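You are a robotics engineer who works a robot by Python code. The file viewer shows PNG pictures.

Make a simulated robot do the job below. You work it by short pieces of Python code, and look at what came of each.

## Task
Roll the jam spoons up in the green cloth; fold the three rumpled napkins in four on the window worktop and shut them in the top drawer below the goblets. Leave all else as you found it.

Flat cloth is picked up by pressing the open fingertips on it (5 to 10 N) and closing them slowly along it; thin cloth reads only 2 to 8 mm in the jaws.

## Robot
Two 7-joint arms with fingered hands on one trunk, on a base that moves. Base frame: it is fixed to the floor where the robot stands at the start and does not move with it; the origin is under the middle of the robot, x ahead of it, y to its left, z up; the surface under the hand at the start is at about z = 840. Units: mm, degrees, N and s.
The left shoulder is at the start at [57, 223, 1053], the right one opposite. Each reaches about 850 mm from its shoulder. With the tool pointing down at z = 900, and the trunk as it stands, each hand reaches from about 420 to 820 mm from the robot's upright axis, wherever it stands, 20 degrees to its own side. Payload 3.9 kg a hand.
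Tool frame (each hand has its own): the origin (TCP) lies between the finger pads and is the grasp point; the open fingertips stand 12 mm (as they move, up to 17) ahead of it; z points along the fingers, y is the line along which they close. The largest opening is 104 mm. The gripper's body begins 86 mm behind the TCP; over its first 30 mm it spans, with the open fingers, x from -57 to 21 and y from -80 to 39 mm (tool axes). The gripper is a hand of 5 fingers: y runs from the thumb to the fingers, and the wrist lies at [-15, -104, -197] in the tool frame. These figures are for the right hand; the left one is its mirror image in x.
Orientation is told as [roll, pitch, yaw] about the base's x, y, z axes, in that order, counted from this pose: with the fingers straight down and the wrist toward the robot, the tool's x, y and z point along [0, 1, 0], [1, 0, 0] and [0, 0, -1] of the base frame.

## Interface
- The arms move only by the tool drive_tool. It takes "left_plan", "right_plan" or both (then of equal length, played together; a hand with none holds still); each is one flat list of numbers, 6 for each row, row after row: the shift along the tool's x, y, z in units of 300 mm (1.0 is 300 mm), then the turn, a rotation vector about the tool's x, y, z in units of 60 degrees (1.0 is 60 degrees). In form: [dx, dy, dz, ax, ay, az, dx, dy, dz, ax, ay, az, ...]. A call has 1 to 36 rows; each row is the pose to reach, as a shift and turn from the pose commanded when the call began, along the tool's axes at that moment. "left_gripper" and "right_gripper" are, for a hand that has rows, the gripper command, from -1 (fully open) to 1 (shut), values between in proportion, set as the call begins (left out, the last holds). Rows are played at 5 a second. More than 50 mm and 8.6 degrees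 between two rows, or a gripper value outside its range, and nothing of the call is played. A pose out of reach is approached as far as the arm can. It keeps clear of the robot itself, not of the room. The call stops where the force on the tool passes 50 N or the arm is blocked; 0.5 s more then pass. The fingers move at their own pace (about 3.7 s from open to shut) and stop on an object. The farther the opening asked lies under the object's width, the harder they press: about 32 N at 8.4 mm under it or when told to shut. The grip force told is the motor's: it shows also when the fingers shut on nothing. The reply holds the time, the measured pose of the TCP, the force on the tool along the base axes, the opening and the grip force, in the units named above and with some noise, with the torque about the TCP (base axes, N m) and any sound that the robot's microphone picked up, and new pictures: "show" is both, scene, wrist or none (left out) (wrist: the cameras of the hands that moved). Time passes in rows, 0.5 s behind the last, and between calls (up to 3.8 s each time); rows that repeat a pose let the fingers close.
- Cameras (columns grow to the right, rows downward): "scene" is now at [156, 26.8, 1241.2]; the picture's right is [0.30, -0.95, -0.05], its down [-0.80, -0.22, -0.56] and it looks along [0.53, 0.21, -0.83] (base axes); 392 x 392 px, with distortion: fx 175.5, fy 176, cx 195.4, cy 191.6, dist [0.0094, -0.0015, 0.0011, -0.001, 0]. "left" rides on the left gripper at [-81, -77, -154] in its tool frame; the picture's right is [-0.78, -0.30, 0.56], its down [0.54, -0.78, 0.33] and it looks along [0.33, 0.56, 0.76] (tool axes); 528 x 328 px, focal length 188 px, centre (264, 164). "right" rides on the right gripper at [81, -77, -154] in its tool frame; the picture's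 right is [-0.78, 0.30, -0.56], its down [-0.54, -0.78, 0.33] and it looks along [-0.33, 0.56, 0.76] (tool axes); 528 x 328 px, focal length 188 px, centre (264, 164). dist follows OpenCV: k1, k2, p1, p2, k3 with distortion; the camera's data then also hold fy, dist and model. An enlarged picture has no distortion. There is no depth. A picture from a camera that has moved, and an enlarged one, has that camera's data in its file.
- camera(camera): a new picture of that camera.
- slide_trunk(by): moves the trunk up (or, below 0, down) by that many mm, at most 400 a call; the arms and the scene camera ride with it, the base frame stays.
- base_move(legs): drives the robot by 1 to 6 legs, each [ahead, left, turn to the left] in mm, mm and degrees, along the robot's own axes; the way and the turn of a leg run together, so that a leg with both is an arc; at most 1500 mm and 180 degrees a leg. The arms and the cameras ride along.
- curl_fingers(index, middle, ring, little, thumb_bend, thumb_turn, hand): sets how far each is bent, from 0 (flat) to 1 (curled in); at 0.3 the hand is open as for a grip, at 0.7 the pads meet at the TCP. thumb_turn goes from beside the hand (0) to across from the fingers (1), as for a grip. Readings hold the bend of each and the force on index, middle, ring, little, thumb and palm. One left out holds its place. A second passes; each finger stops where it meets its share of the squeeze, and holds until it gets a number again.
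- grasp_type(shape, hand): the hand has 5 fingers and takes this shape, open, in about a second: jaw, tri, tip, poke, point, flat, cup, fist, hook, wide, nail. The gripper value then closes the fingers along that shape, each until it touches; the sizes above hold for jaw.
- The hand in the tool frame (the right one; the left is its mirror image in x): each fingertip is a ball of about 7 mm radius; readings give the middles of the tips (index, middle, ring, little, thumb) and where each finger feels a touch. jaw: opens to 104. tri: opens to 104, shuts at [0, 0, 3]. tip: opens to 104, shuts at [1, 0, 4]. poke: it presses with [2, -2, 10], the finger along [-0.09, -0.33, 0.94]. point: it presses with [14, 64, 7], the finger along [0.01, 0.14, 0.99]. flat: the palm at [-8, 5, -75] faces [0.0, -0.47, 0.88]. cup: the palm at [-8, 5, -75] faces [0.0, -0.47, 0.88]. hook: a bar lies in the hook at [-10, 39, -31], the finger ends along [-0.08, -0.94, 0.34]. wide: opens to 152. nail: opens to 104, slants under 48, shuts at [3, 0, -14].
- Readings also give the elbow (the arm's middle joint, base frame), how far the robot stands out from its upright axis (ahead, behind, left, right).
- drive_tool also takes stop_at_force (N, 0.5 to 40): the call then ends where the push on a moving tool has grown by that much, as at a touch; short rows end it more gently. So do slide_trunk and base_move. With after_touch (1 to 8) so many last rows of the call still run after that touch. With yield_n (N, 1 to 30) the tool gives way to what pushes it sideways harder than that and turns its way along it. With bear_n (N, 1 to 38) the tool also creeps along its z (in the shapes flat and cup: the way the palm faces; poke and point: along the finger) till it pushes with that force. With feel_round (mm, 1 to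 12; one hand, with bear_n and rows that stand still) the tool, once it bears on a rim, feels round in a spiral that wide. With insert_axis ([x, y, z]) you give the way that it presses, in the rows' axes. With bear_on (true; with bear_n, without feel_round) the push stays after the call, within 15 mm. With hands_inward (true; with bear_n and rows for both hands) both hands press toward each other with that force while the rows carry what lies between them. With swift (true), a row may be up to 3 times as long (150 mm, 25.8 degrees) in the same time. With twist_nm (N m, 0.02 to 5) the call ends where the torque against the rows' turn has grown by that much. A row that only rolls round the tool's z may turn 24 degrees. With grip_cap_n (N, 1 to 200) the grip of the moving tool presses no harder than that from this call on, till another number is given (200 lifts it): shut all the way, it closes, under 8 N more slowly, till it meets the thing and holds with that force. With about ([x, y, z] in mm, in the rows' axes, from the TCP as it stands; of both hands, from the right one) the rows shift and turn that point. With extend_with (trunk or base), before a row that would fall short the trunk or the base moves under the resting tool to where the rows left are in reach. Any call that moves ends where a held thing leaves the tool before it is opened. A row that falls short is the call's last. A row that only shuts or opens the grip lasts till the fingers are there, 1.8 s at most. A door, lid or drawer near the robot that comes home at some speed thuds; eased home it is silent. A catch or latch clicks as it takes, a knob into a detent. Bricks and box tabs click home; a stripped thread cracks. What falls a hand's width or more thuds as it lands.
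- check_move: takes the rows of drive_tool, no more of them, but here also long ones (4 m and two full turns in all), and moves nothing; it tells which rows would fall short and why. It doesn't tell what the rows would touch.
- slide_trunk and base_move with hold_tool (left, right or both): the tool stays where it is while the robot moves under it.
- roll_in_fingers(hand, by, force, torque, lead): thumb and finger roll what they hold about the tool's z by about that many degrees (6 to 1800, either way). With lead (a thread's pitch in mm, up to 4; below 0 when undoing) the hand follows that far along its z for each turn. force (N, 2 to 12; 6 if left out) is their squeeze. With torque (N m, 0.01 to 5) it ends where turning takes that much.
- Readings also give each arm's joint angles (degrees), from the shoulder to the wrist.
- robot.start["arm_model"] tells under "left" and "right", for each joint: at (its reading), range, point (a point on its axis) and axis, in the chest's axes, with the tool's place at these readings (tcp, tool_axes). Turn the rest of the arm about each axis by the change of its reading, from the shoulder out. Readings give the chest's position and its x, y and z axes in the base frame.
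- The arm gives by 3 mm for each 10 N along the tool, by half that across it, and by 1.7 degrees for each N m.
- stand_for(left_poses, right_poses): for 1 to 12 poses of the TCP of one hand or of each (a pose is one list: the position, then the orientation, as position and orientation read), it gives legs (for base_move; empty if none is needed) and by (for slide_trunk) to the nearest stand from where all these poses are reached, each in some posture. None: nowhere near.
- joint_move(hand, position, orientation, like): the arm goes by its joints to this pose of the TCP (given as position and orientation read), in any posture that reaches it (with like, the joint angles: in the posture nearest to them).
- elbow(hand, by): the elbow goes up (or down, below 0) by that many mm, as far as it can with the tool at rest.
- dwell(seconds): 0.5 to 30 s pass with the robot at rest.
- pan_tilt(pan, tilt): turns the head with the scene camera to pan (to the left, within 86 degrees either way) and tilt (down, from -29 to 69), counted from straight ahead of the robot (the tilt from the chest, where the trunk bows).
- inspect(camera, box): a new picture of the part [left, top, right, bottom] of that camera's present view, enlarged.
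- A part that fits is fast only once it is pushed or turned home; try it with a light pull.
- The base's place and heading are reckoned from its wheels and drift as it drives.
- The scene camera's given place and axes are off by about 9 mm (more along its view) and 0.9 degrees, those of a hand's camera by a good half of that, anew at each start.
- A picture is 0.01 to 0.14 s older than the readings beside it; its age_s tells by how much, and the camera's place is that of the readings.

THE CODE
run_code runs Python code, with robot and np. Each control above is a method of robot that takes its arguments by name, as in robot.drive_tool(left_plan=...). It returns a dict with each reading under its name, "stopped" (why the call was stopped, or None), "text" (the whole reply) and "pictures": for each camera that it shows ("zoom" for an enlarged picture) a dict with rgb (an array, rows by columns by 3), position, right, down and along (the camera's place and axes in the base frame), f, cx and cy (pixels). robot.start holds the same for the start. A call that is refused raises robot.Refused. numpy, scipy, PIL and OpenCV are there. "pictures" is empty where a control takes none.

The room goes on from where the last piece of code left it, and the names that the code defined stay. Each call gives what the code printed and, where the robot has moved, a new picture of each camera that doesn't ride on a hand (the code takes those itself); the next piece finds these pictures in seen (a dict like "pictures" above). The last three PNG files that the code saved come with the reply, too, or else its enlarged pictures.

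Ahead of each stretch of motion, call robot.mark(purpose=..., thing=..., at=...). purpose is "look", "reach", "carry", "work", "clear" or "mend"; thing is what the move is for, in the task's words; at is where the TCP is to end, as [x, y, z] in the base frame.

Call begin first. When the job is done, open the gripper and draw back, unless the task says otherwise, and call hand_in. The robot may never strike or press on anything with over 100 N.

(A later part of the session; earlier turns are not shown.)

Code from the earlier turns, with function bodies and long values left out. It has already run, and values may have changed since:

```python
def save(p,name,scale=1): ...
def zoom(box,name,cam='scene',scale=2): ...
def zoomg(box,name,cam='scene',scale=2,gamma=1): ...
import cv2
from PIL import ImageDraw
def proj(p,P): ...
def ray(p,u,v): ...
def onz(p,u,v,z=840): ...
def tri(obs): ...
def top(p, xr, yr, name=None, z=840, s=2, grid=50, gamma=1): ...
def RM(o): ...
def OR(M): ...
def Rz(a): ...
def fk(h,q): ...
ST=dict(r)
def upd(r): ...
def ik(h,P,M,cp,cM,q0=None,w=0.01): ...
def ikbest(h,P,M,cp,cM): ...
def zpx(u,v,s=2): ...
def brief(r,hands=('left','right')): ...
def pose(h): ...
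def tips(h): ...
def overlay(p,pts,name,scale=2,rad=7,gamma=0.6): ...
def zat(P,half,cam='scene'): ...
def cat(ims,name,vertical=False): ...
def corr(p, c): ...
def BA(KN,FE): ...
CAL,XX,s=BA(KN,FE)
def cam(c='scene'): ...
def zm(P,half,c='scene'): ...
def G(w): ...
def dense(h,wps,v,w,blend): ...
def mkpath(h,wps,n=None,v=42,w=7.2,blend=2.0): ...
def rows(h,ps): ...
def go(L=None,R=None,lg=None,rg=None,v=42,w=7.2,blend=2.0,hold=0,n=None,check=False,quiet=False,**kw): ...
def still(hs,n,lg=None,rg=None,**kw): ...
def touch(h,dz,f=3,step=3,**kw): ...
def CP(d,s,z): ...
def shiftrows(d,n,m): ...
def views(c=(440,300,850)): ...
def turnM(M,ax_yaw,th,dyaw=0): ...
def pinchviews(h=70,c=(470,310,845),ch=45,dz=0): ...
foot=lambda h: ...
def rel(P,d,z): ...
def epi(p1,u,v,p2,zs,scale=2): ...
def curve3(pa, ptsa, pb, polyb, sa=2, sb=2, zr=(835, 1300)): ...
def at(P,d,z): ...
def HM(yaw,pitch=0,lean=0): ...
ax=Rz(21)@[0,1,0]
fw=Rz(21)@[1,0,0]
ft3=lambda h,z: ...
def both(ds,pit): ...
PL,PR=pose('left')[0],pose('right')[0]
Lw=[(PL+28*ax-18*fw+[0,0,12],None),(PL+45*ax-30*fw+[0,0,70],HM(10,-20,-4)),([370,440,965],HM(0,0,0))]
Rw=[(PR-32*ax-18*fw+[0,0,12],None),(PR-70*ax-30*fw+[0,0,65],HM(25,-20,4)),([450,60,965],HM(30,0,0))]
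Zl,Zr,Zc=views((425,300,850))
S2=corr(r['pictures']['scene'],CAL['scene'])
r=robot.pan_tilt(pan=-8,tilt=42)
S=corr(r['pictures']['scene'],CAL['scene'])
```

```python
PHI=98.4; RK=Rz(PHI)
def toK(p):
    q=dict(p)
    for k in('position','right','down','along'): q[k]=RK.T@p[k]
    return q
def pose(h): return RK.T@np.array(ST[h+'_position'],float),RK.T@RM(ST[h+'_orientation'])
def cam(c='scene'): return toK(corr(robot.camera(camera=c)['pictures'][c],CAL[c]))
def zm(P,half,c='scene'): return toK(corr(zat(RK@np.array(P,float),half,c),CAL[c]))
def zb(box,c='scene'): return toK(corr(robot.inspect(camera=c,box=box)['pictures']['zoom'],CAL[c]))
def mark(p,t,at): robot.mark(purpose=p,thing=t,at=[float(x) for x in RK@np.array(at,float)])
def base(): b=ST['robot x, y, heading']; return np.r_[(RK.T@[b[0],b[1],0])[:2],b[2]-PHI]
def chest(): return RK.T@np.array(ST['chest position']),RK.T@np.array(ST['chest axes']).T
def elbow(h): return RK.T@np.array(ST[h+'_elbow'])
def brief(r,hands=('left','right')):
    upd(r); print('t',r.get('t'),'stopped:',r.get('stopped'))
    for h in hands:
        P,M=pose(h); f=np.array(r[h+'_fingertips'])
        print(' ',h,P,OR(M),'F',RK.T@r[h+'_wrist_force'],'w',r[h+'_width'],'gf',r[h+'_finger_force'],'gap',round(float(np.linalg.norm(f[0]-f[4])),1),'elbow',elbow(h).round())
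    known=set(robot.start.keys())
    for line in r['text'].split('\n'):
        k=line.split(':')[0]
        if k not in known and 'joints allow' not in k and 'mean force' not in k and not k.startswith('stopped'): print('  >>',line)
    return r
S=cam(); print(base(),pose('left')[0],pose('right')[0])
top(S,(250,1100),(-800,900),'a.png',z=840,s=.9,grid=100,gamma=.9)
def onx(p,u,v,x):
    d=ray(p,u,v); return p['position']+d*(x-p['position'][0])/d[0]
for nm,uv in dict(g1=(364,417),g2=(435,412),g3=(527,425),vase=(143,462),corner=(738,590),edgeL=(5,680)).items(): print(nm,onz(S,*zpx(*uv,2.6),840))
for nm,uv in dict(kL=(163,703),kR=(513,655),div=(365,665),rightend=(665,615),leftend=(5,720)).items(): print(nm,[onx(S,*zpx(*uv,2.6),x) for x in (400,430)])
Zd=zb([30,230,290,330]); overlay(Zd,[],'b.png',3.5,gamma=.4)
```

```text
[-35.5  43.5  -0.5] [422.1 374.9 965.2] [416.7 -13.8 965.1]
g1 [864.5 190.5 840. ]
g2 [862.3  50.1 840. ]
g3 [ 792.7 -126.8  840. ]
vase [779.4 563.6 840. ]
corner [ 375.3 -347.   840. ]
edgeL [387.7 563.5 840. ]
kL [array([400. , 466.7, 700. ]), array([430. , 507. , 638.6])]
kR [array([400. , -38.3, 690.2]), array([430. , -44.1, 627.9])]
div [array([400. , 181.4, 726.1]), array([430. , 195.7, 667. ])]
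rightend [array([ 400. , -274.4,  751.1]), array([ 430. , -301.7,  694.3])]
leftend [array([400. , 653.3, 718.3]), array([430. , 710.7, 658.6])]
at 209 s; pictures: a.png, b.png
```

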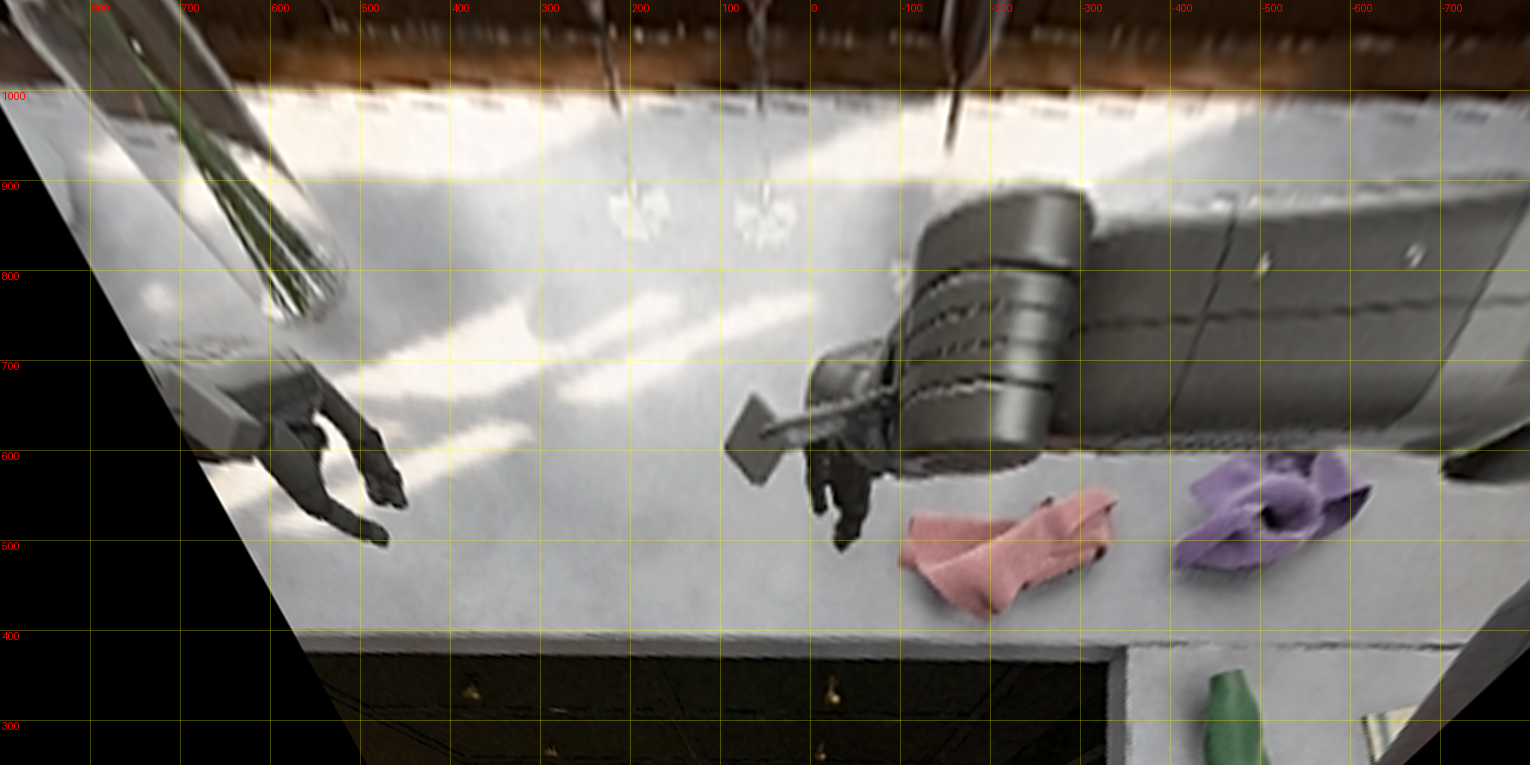

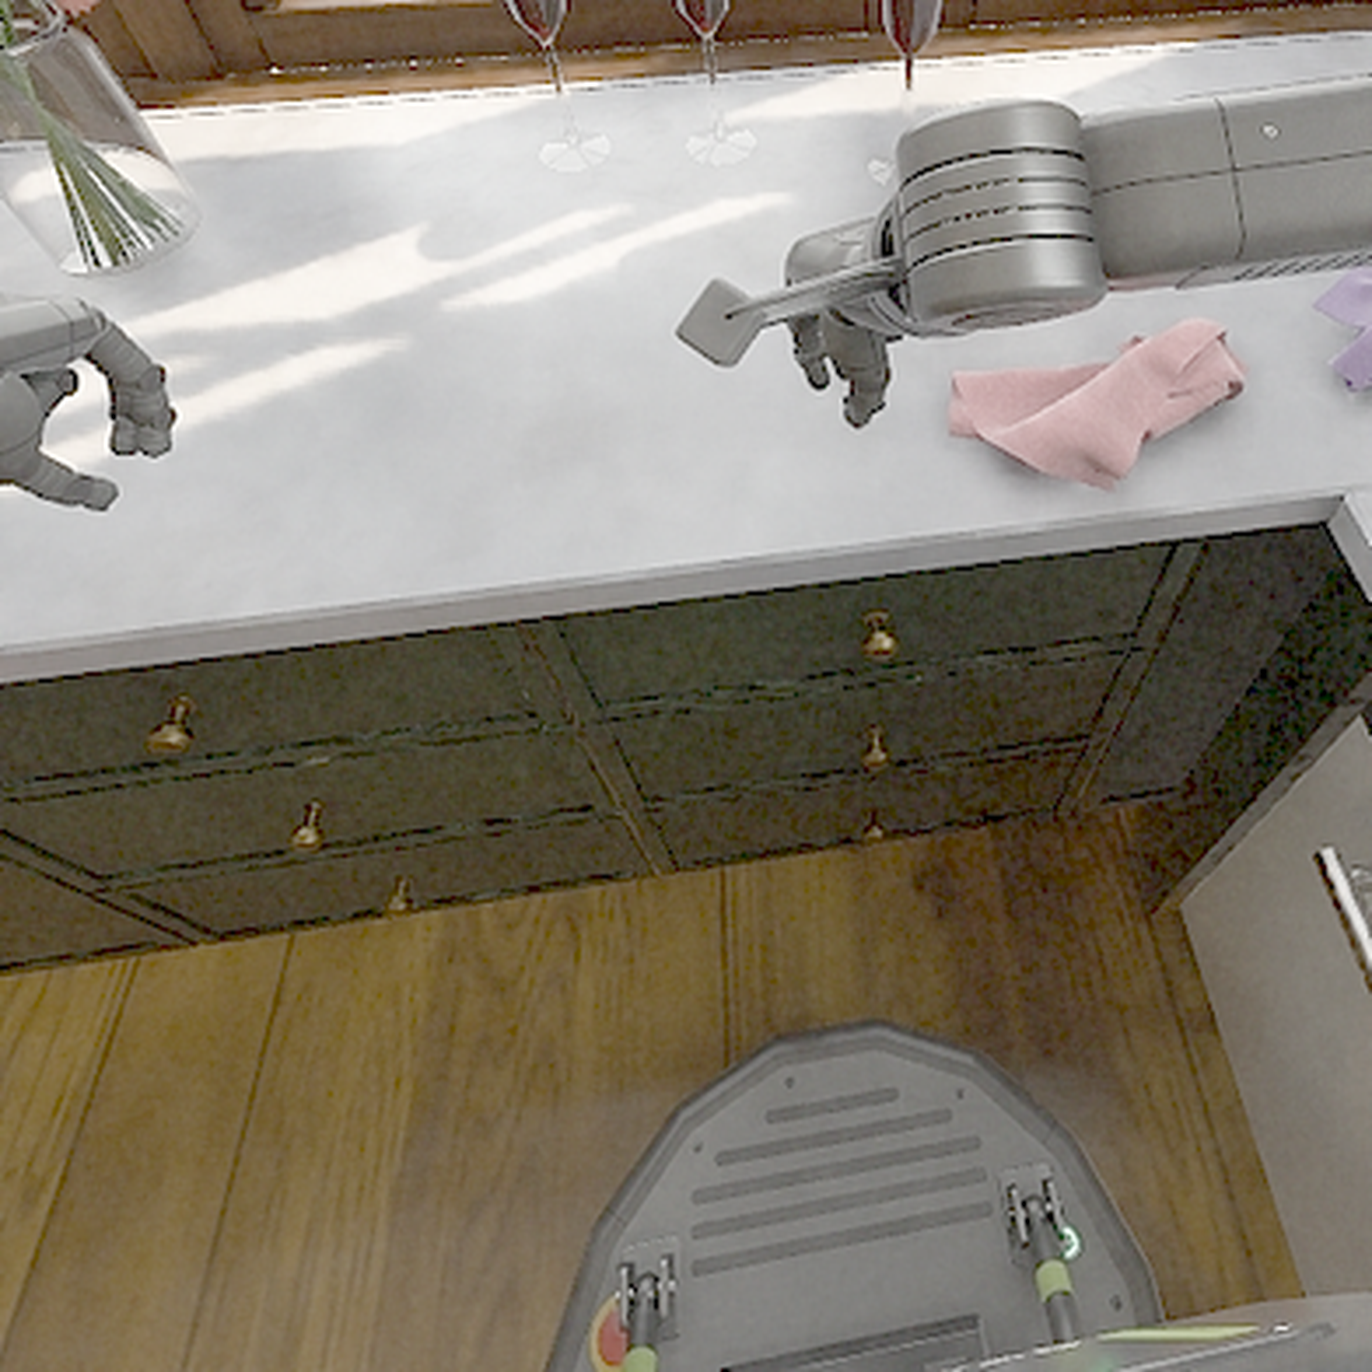

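```python
c=[490,-215,855]
Zc=zm(c,33); overlay(Zc,[],'a.png',3,gamma=.9)
Zl=zm(c,28,'left'); overlay(Zl,[],'b.png',2,gamma=.9)
Zr=cam('right'); overlay(Zr,[c],'c.png',2,gamma=.9)
```

```text
at 209 s; pictures: a.png, b.png, c.png
```

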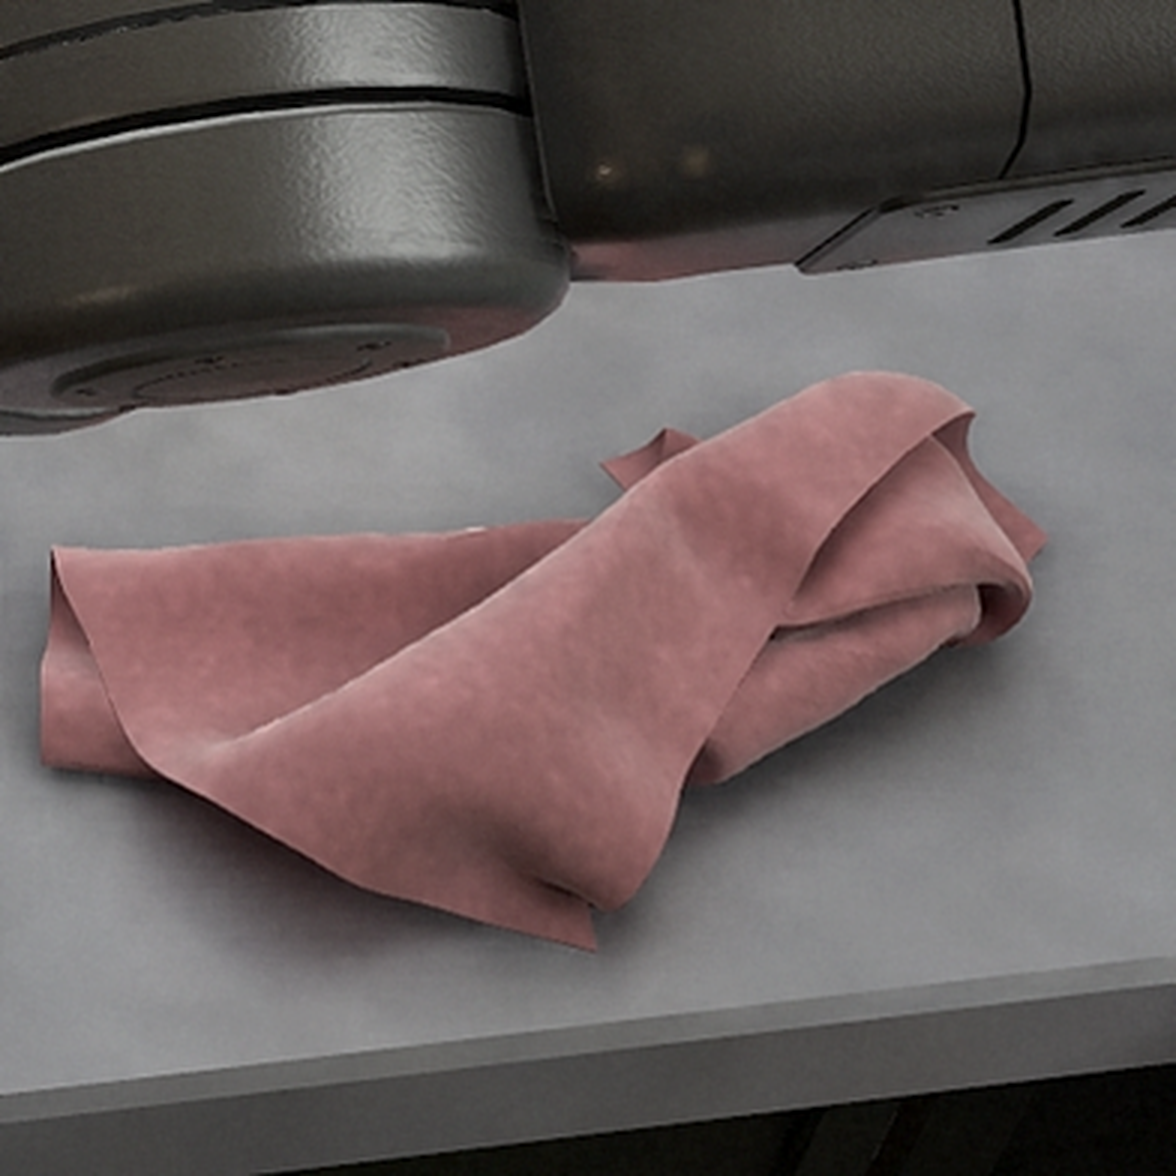

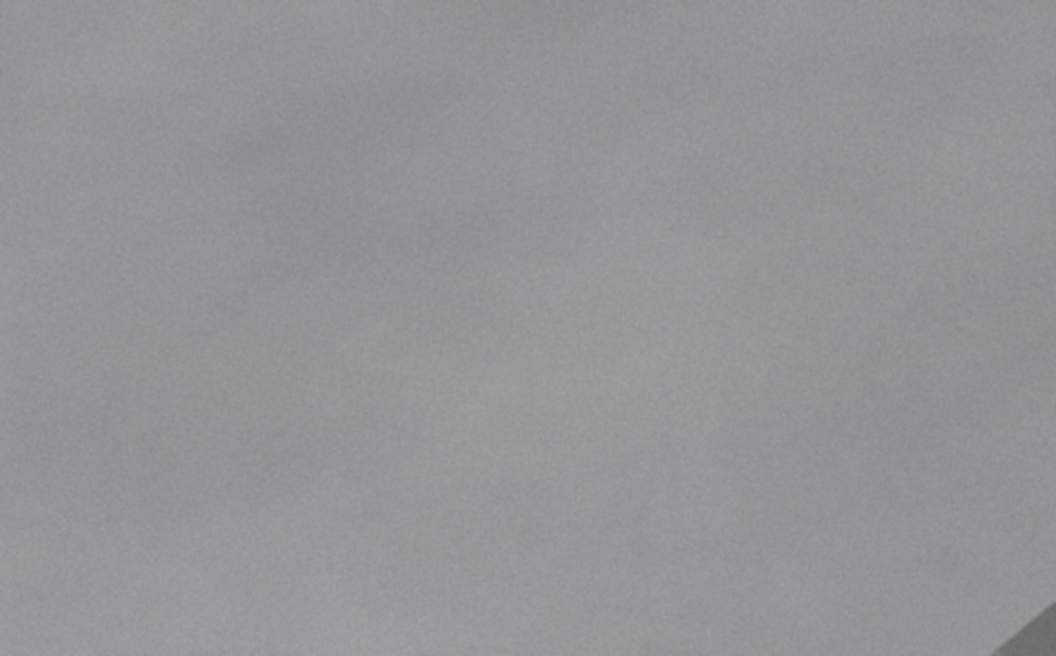

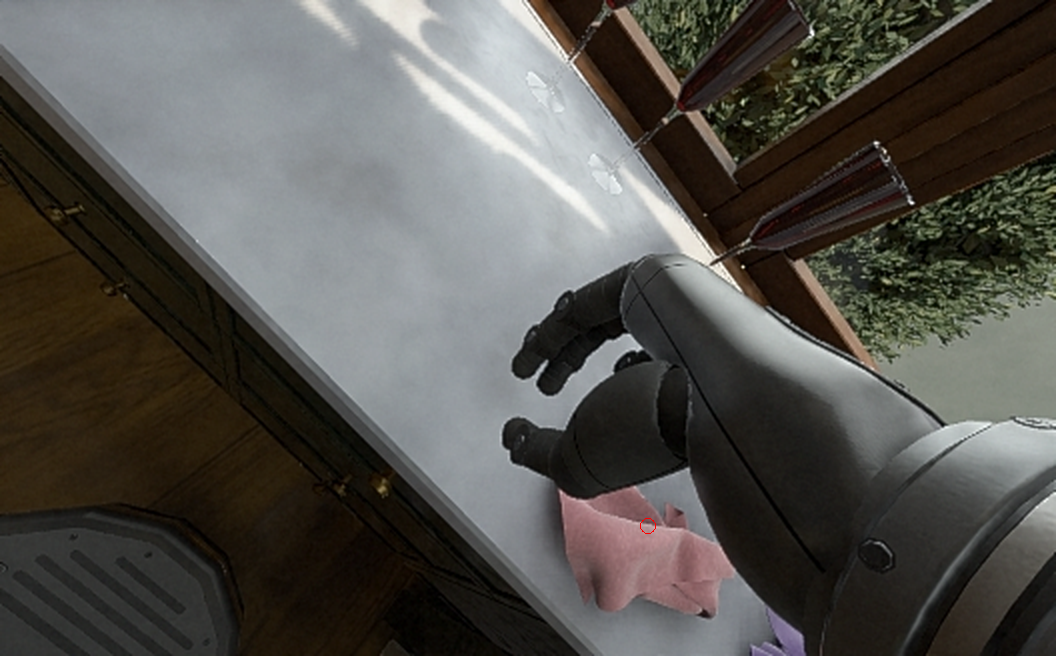

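```python
def pts(p,l,s): return np.array([onz(p,*zpx(u,v,s),z) for u,v,z in l])
E1=pts(Zc,[(597,950,843),(360,888,858),(150,765,858),(52,548,868),(42,670,846),(42,765,843)],3); print(E1,np.linalg.norm(np.diff(E1,axis=0),axis=1).sum())
E2=pts(Zc,[(597,950,843),(592,908,845),(640,890,865),(690,760,870),(790,600,868),(860,490,878),(975,413,872),(975,460,855),(1046,540,843)],3); print(E2,np.linalg.norm(np.diff(E2,axis=0),axis=1).sum())
print(pts(Zc,[(600,462,843)],3))
Zr=zm([470,-200,855],45,'right'); overlay(Zr,[],'a.png',2,gamma=.9)
top(Zc,(380,600),(-360,-70),'b.png',z=845,s=3.5,grid=20,gamma=.9)
```

```text
[[ 404.6 -199.2  843. ]
 [ 416.3 -150.8  858. ]
 [ 452.5 -116.5  858. ]
 [ 505.5 -106.6  868. ]
 [ 490.1 -102.6  846. ]
 [ 467.   -97.8  843. ]] 207.66586426517298
[[ 404.6 -199.2  843. ]
 [ 413.3 -200.8  845. ]
 [ 403.1 -203.   865. ]
 [ 429.  -221.9  870. ]
 [ 468.3 -259.2  868. ]
 [ 488.1 -280.5  878. ]
 [ 511.7 -319.   872. ]
 [ 512.5 -324.4  855. ]
 [ 496.6 -338.1  843. ]] 236.62012429998305
[[ 534.8 -245.3  843. ]]
at 209 s; pictures: a.png, b.png
```

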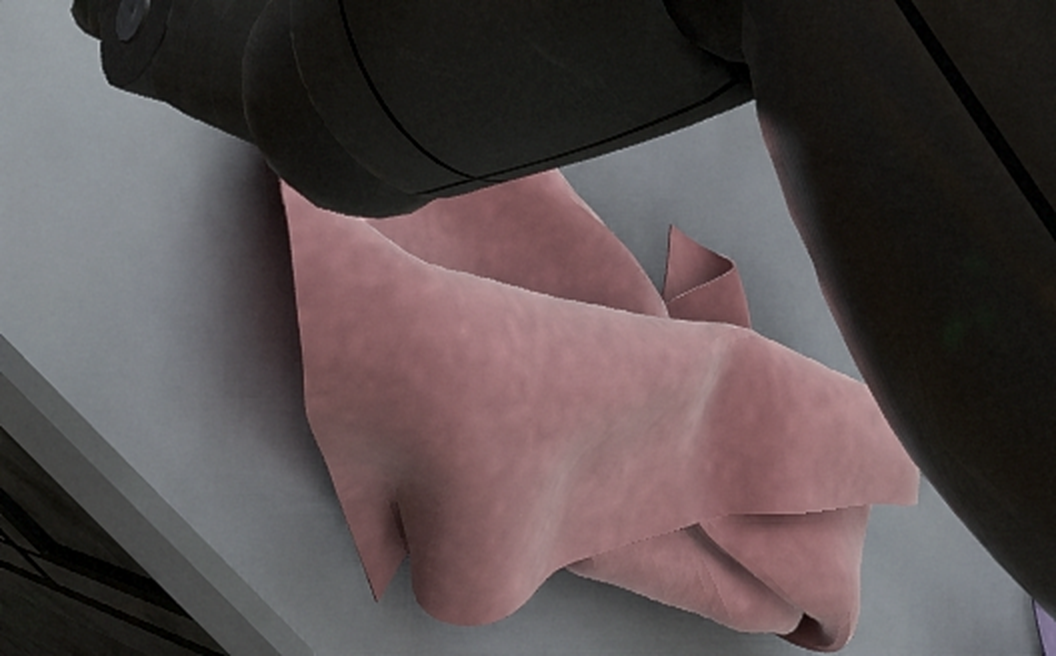

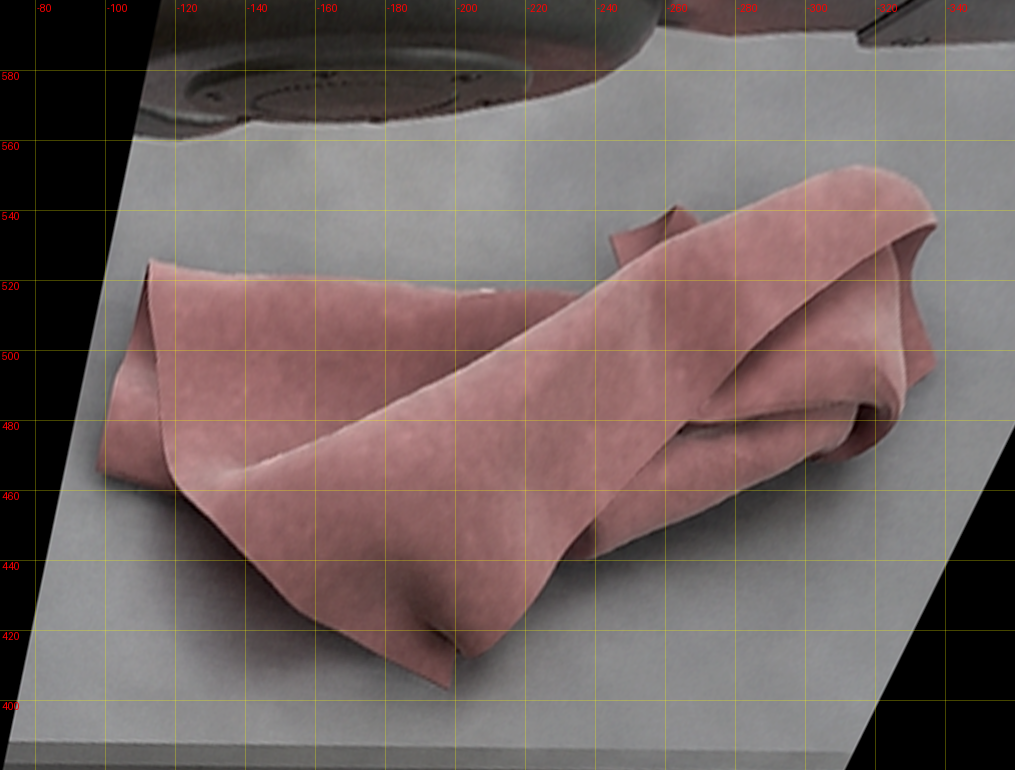

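```python
mark('reach','red napkin, near corner',[417,-180,853])
upd(robot.grasp_type(shape='tip',hand='right')); upd(robot.grasp_type(shape='tip',hand='left'))
Rw=[([417,-165,935],[0,0,62]),([417,-178,890],[0,0,70])]
Lw=[([470,80,950],[0,0,-20])]
r=go(L=Lw,R=Rw,v={'left':30,'right':[20,12]},rg=G(25),lg=G(25),hold=1); print(tips('right')[[0,4]])
foot=lambda h,z=842:[np.r_[t[:2],z] for t in tips(h)[[0,4]]]
Zr=zm([420,-178,850],60,'right'); overlay(Zr,foot('right'),'a.png',2,rad=3,gamma=.9)
Zl=zm([450,-150,850],50,'left'); overlay(Zl,foot('right'),'b.png',2,rad=3,gamma=.9)
```

```text
t 214.8 stopped: None
  left [470.5  79.7 950.2] [  0.2   0.  -19.8] F [-0.3  0.   0.3] w 22.1 gf 0.0 gap 40.7 elbow [ 278.  413. 1101.]
  right [ 417.9 -178.6  890.3] [-0.1 -0.3 69.8] F [ 0.3 -0.3  0.1] w 24.8 gf 0.1 gap 38.5 elbow [ 159. -463. 1154.]
[[ 424.2 -161.2  886.8]
 [ 410.9 -197.4  887. ]]
at 215 s; pictures: scene, a.png, b.png
```

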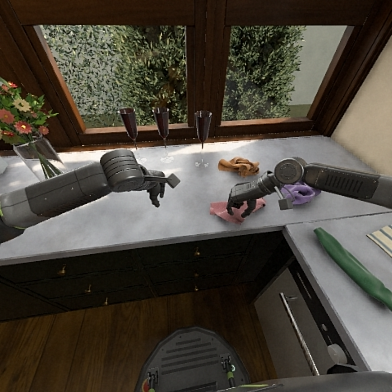

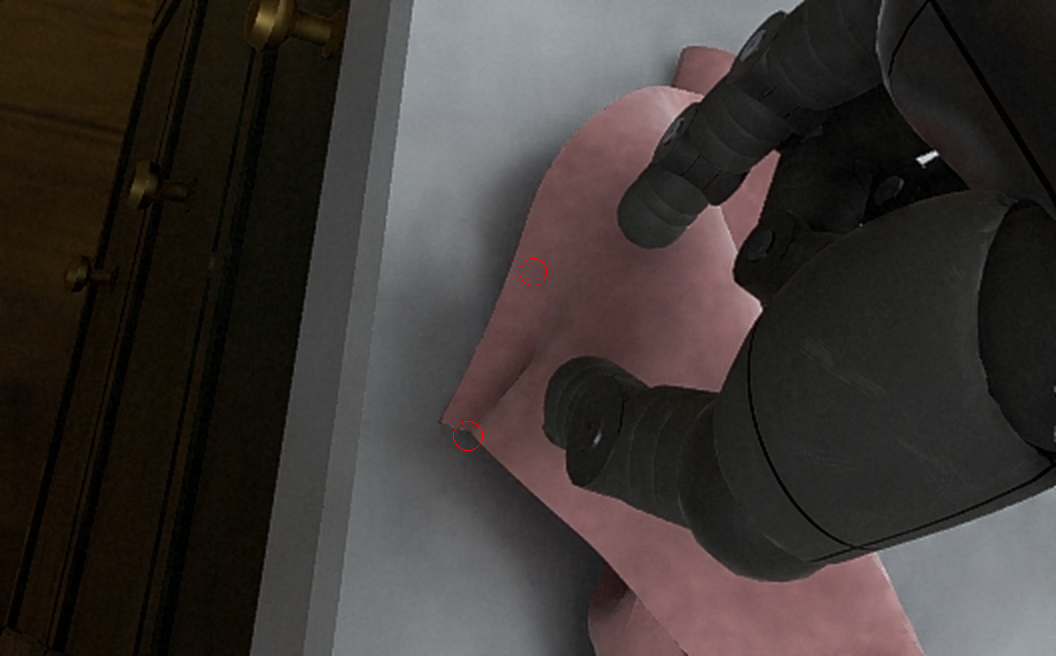

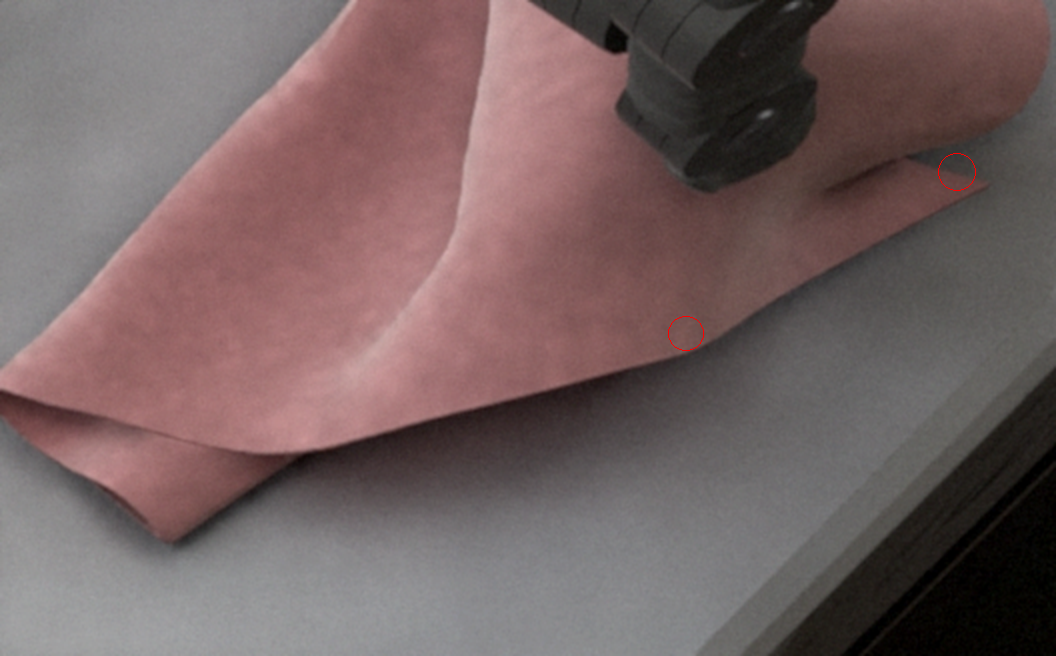

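```python
def pinch(h,P,o=None,shift=6,f=5,cap=12,n=7):
    k='L' if h=='left' else 'R'
    go(**{k:[(P,o)]},v=12,blend=1.2,quiet=True)
    r=robot.drive_tool(**{h+'_plan':[0.]*18},bear_n=f); upd(r)
    r=robot.drive_tool(**{h+'_plan':shiftrows([0,shift,0],5,n),h+'_gripper':1},bear_n=f,grip_cap_n=cap); brief(r,[h]); return r
r=pinch('right',[419.5,-173.5,856],[0,0,68],shift=4)
Zr=zm(pose('right')[0],60,'right'); overlay(Zr,[],'a.png',2,gamma=.9)
Zl=zm(pose('right')[0],30,'left'); overlay(Zl,[],'b.png',2,gamma=.9)
```

```text
t 220.4 stopped: None
  right [ 420.7 -169.7  853.1] [ 0.   0.1 68.1] F [-0.4 -0.8  4.8] w 0.0 gf 12.1 gap 13.9 elbow [ 170. -455. 1140.]
at 220 s; pictures: scene, a.png, b.png
```

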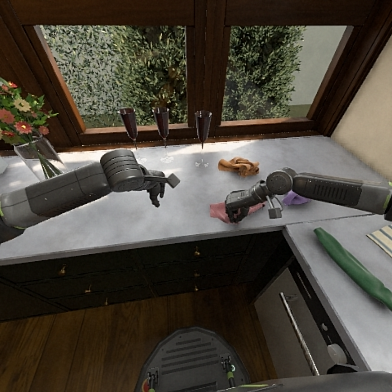

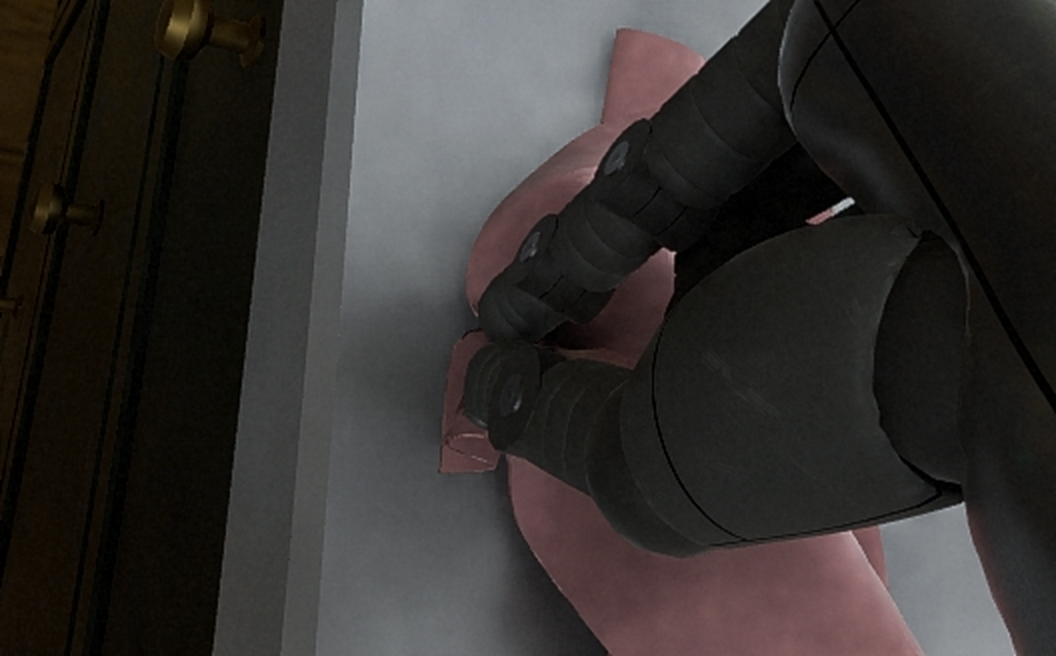

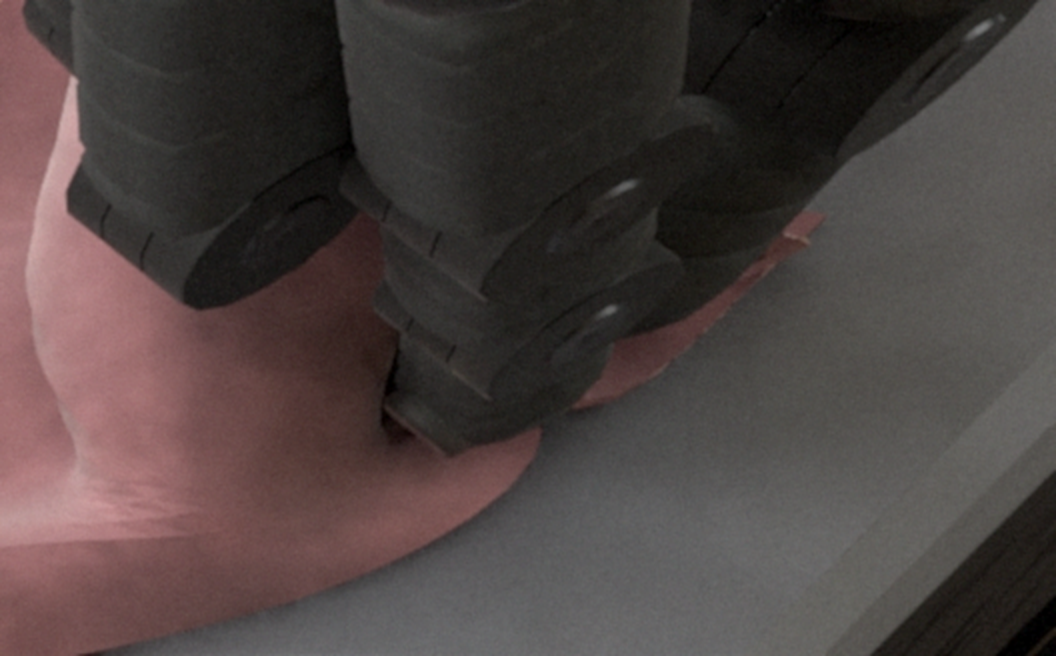

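```python
mark('carry','red napkin',[500,-20,1235])
Rw=[([425,-168,900],None),([470,-110,1080],HM(72,-25)),([500,-20,1235],HM(75,-55))]
Lw=[([480,240,985],HM(-75,-45))]
go(L=Lw,R=Rw,check=True)
r=go(L=Lw,R=Rw,v={'left':30,'right':[15,35,30]},blend=2.5,hold=3)
def hangviews(c,hs=75,hl=130):
    Zc=zm(c,hs); overlay(Zc,[],'a.png',2.8,gamma=.85)
    Zl=zm(c,hl,'left'); overlay(Zl,[],'b.png',2,gamma=.85)
    Zr=cam('right'); overlay(Zr,[],'c.png',2,gamma=.85); return Zc,Zl,Zr
Zc,Zl,Zr=hangviews([500,-20,1050])
```

```text
13 rows; every row is in reach
left fingertips at the last pose, as now bent (base frame): [[-292.0, 446.0, 995.0], [-344.0, 434.0, 1015.0], [-358.0, 446.0, 1018.0], [-368.0, 454.0, 1022.0], [-319.0, 435.0, 968.0]]
right fingertips at the last pose, as now bent (base frame): [[-60.0, 495.0, 1232.0], [-4.0, 501.0, 1263.0], [4.0, 516.0, 1265.0], [11.0, 527.0, 1267.0], [-51.0, 497.0, 1221.0]]
t 225.5 stopped: None
  left [480.7 239.1 984.4] [ -0.2 -45.2 -75. ] F [ 0.1 -0.9  0.1] w 22.1 gf 0.1 gap 40.7 elbow [ 146.  525. 1035.]
  right [ 499.5  -18.8 1231.5] [  0.3 -54.9  74.9] F [-0.1 -0.1 -0.4] w 0.0 gf 12.0 gap 15.0 elbow [ 234. -399. 1130.]
at 226 s; pictures: scene, a.png, b.png, c.png
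```

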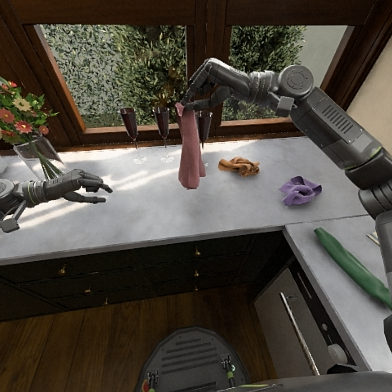

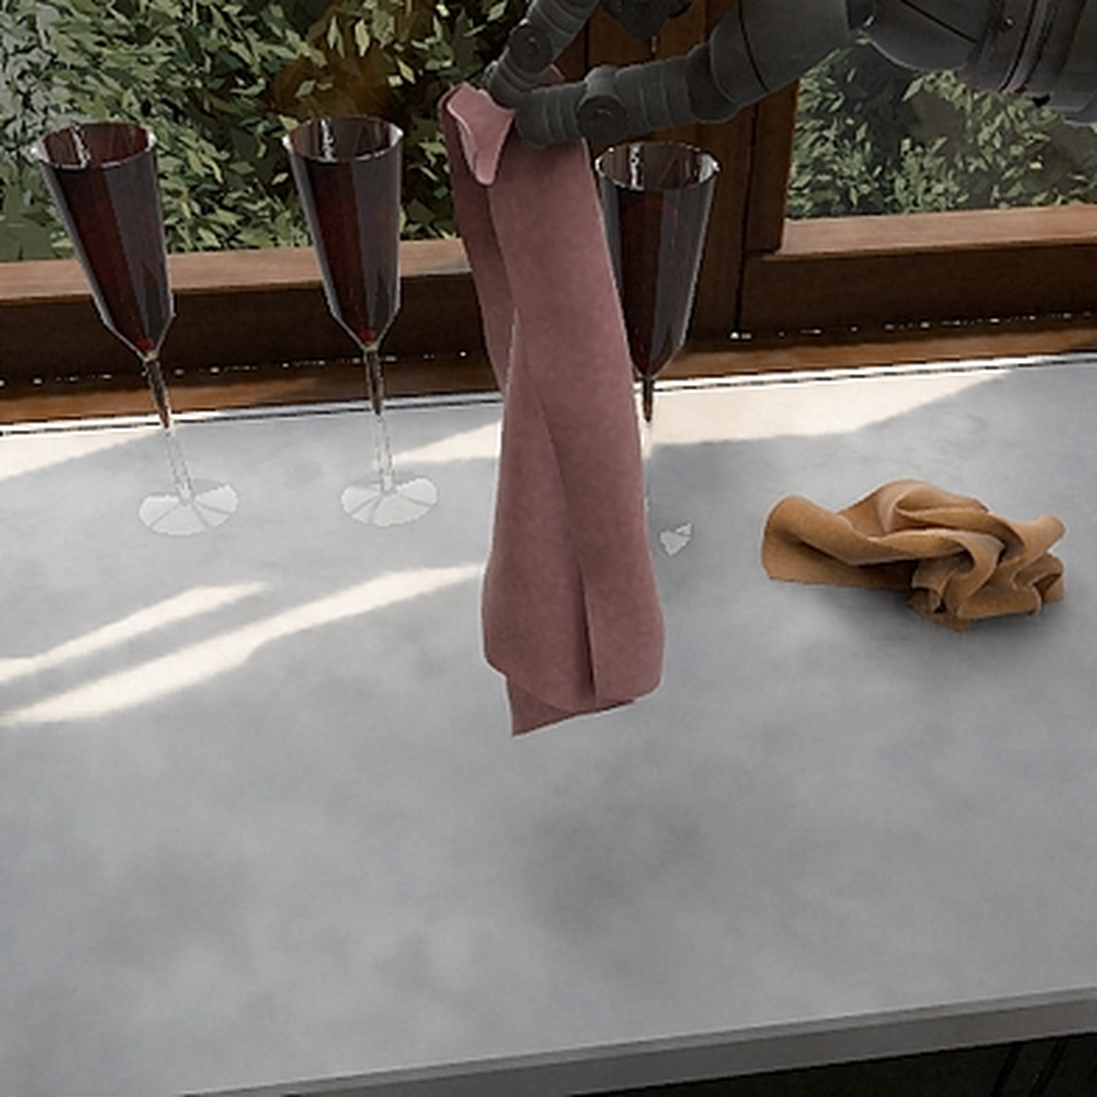

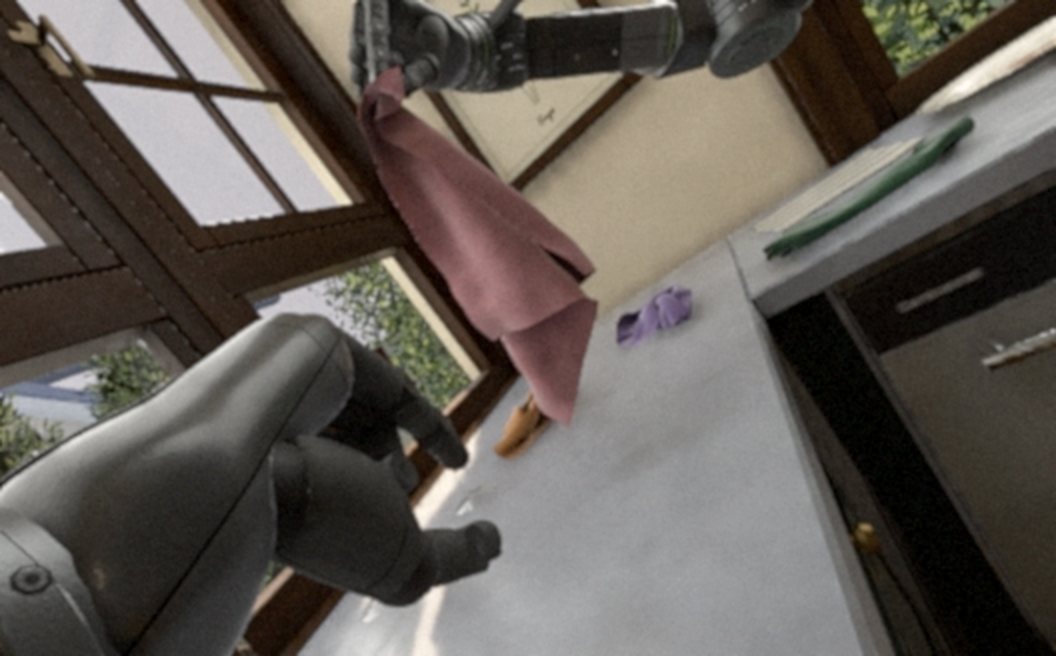

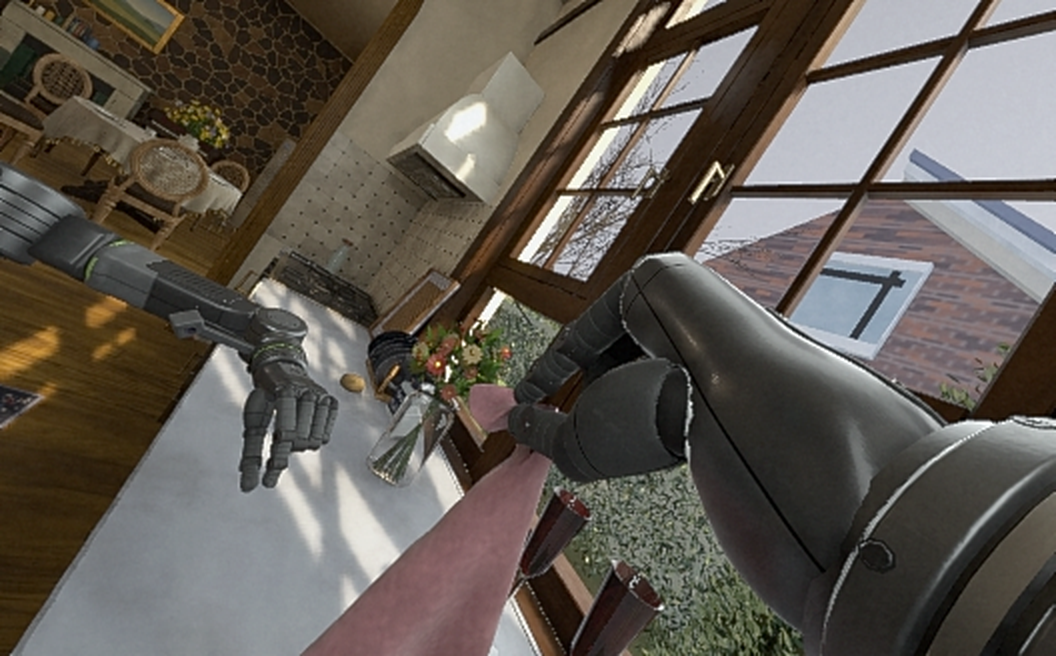

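```python
def virt(p,c,half,N=700):
    # an upright virtual camera at the same place, aimed at c; half = half-width in mm at c
    c=np.array(c,float); a=c-p['position']; D=np.linalg.norm(a); a/=D
    rt=np.cross(a,[0,0,1.]); rt/=np.linalg.norm(rt); dn=np.cross(a,rt); f=N/2*D/half
    U,V=np.meshgrid(np.arange(N),np.arange(N)); cx=(N-1)/2
    P=p['position']+100*(a+((U-cx)/f)[...,None]*rt+((V-cx)/f)[...,None]*dn)
    uv=proj(p,P).astype(np.float32)
    return dict(rgb=cv2.remap(np.ascontiguousarray(p['rgb']),uv[...,0],uv[...,1],cv2.INTER_CUBIC),position=p['position'],right=rt,down=dn,along=a,f=f,cx=cx,cy=cx)
def see(c,half,cn='scene',N=700):
    p=cam(cn); c=np.array(c,float); H,W=p['rgb'].shape[:2]
    a=c-p['position']; a/=np.linalg.norm(a); rt=np.cross(a,[0,0,1.]); rt/=np.linalg.norm(rt); dn=np.cross(a,rt)
    uv=proj(p,np.array([c+half*(i*rt+j*dn) for i,j in[(1,0),(-1,0),(0,1),(0,-1),(.8,.8),(-.8,.8),(.8,-.8),(-.8,-.8)]]))
    lo=np.clip(uv.min(0),0,[W,H]); hi=np.clip(uv.max(0),0,[W,H]); m=(lo+hi)/2; hy=max((hi[1]-lo[1])/2,(hi[0]-lo[0])/2*H/W,10); hy=min(hy,H/2); hx=hy*W/H
    m=np.clip(m,[hx,hy],[W-hx,H-hy])
    return virt(zb([int(m[0]-hx+.5),int(m[1]-hy+.5),int(m[0]+hx+.5),int(m[1]+hy+.5)],cn),c,half,N)
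def show(vs,name,gamma=.8,marks=(),rad=3):
    ims=[]
    for v in vs:
        im=overlay(v,marks,None,1,rad=rad,gamma=gamma); d=ImageDraw.Draw(im)
        for t in range(100,im.width,100):
            d.line([(t,0),(t,8)],fill=(255,255,0)); d.text((t+2,8),str(t),fill=(255,255,0)); d.line([(0,t),(8,t)],fill=(255,255,0)); d.text((10,t-5),str(t),fill=(255,255,0))
        ims.append(im)
    cat(ims,name)
c=[490,-25,965]
V1=see(c,105); V2=see(c,105,'left'); show([V1],'a.png'); show([V2],'b.png'); V3=see(c,105,'right'); show([V3],'c.png')
print(V1['position'],V2['position'],V3['position'])
```

```text
[  71.9   23.7 1373.8] [ 356.6  379.3 1033.6] [ 378.1 -159.5 1256.9]
at 228 s; pictures: a.png, b.png, c.png
```

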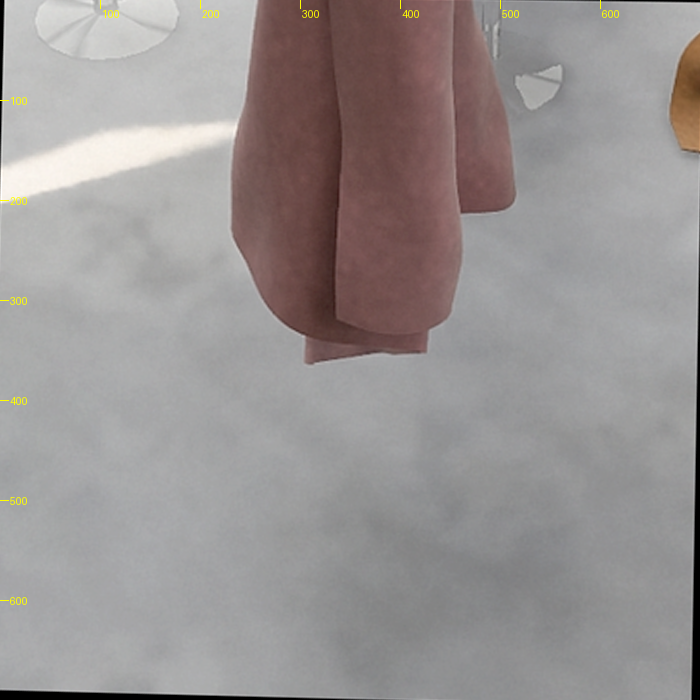

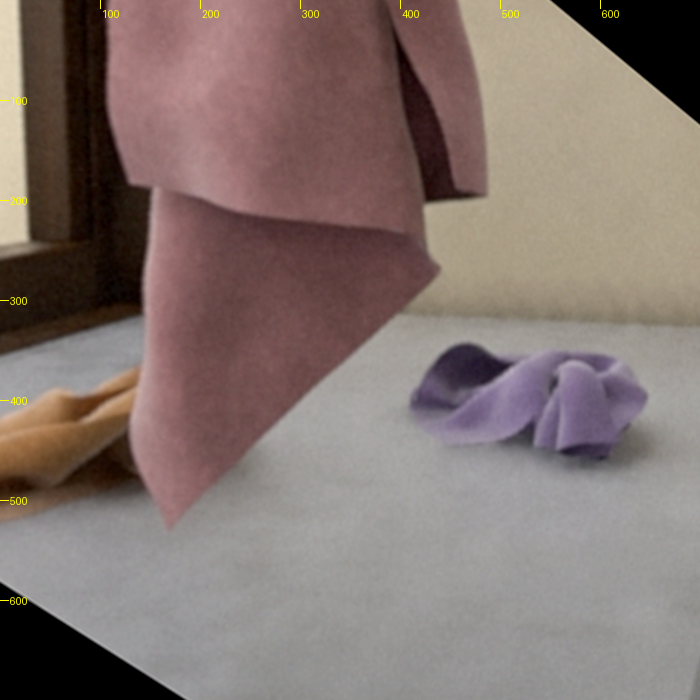

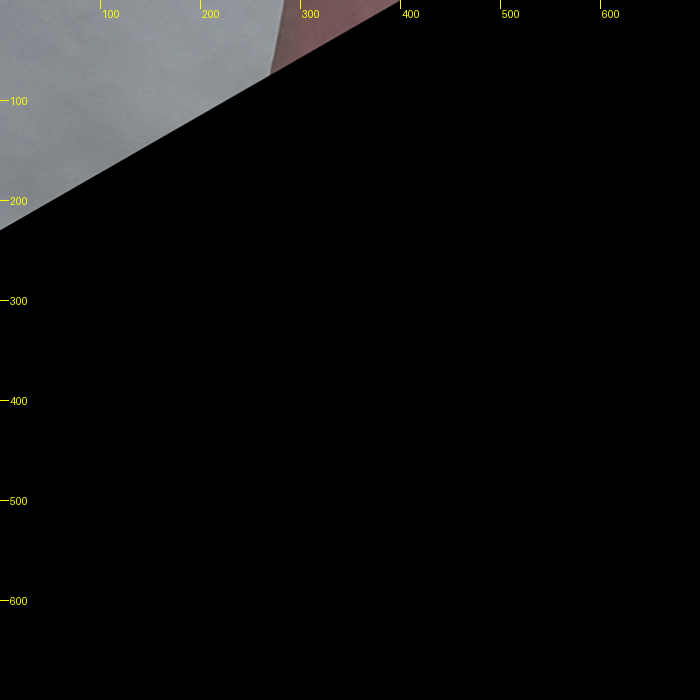

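```python
def T(*a): X,e=tri(list(a)); return X,np.round(e,1)
print('bottom',T((V1,305,364),(V2,170,530)))
print('corner',T((V1,336,319),(V2,450,197)),T((V1,336,319),(V2,487,196)))
c=[470,-22,1020]
V1=see(c,70); V2=see(c,70,'left'); show([V1],'a.png'); show([V2],'b.png')
W1=see([500,-20,1080],190,N=800); W2=see([500,-20,1080],190,'left',N=800); show([W1,W2],'c.png')
```

```text
bottom (array([545.8, -16.1, 906. ]), array([0.5, 0.5]))
corner (array([ 456.8,  -17.2, 1010.8]), array([1., 1.])) (array([ 448.6,  -17. , 1013.8]), array([2.5, 2.5]))
at 228 s; pictures: a.png, b.png, c.png
```

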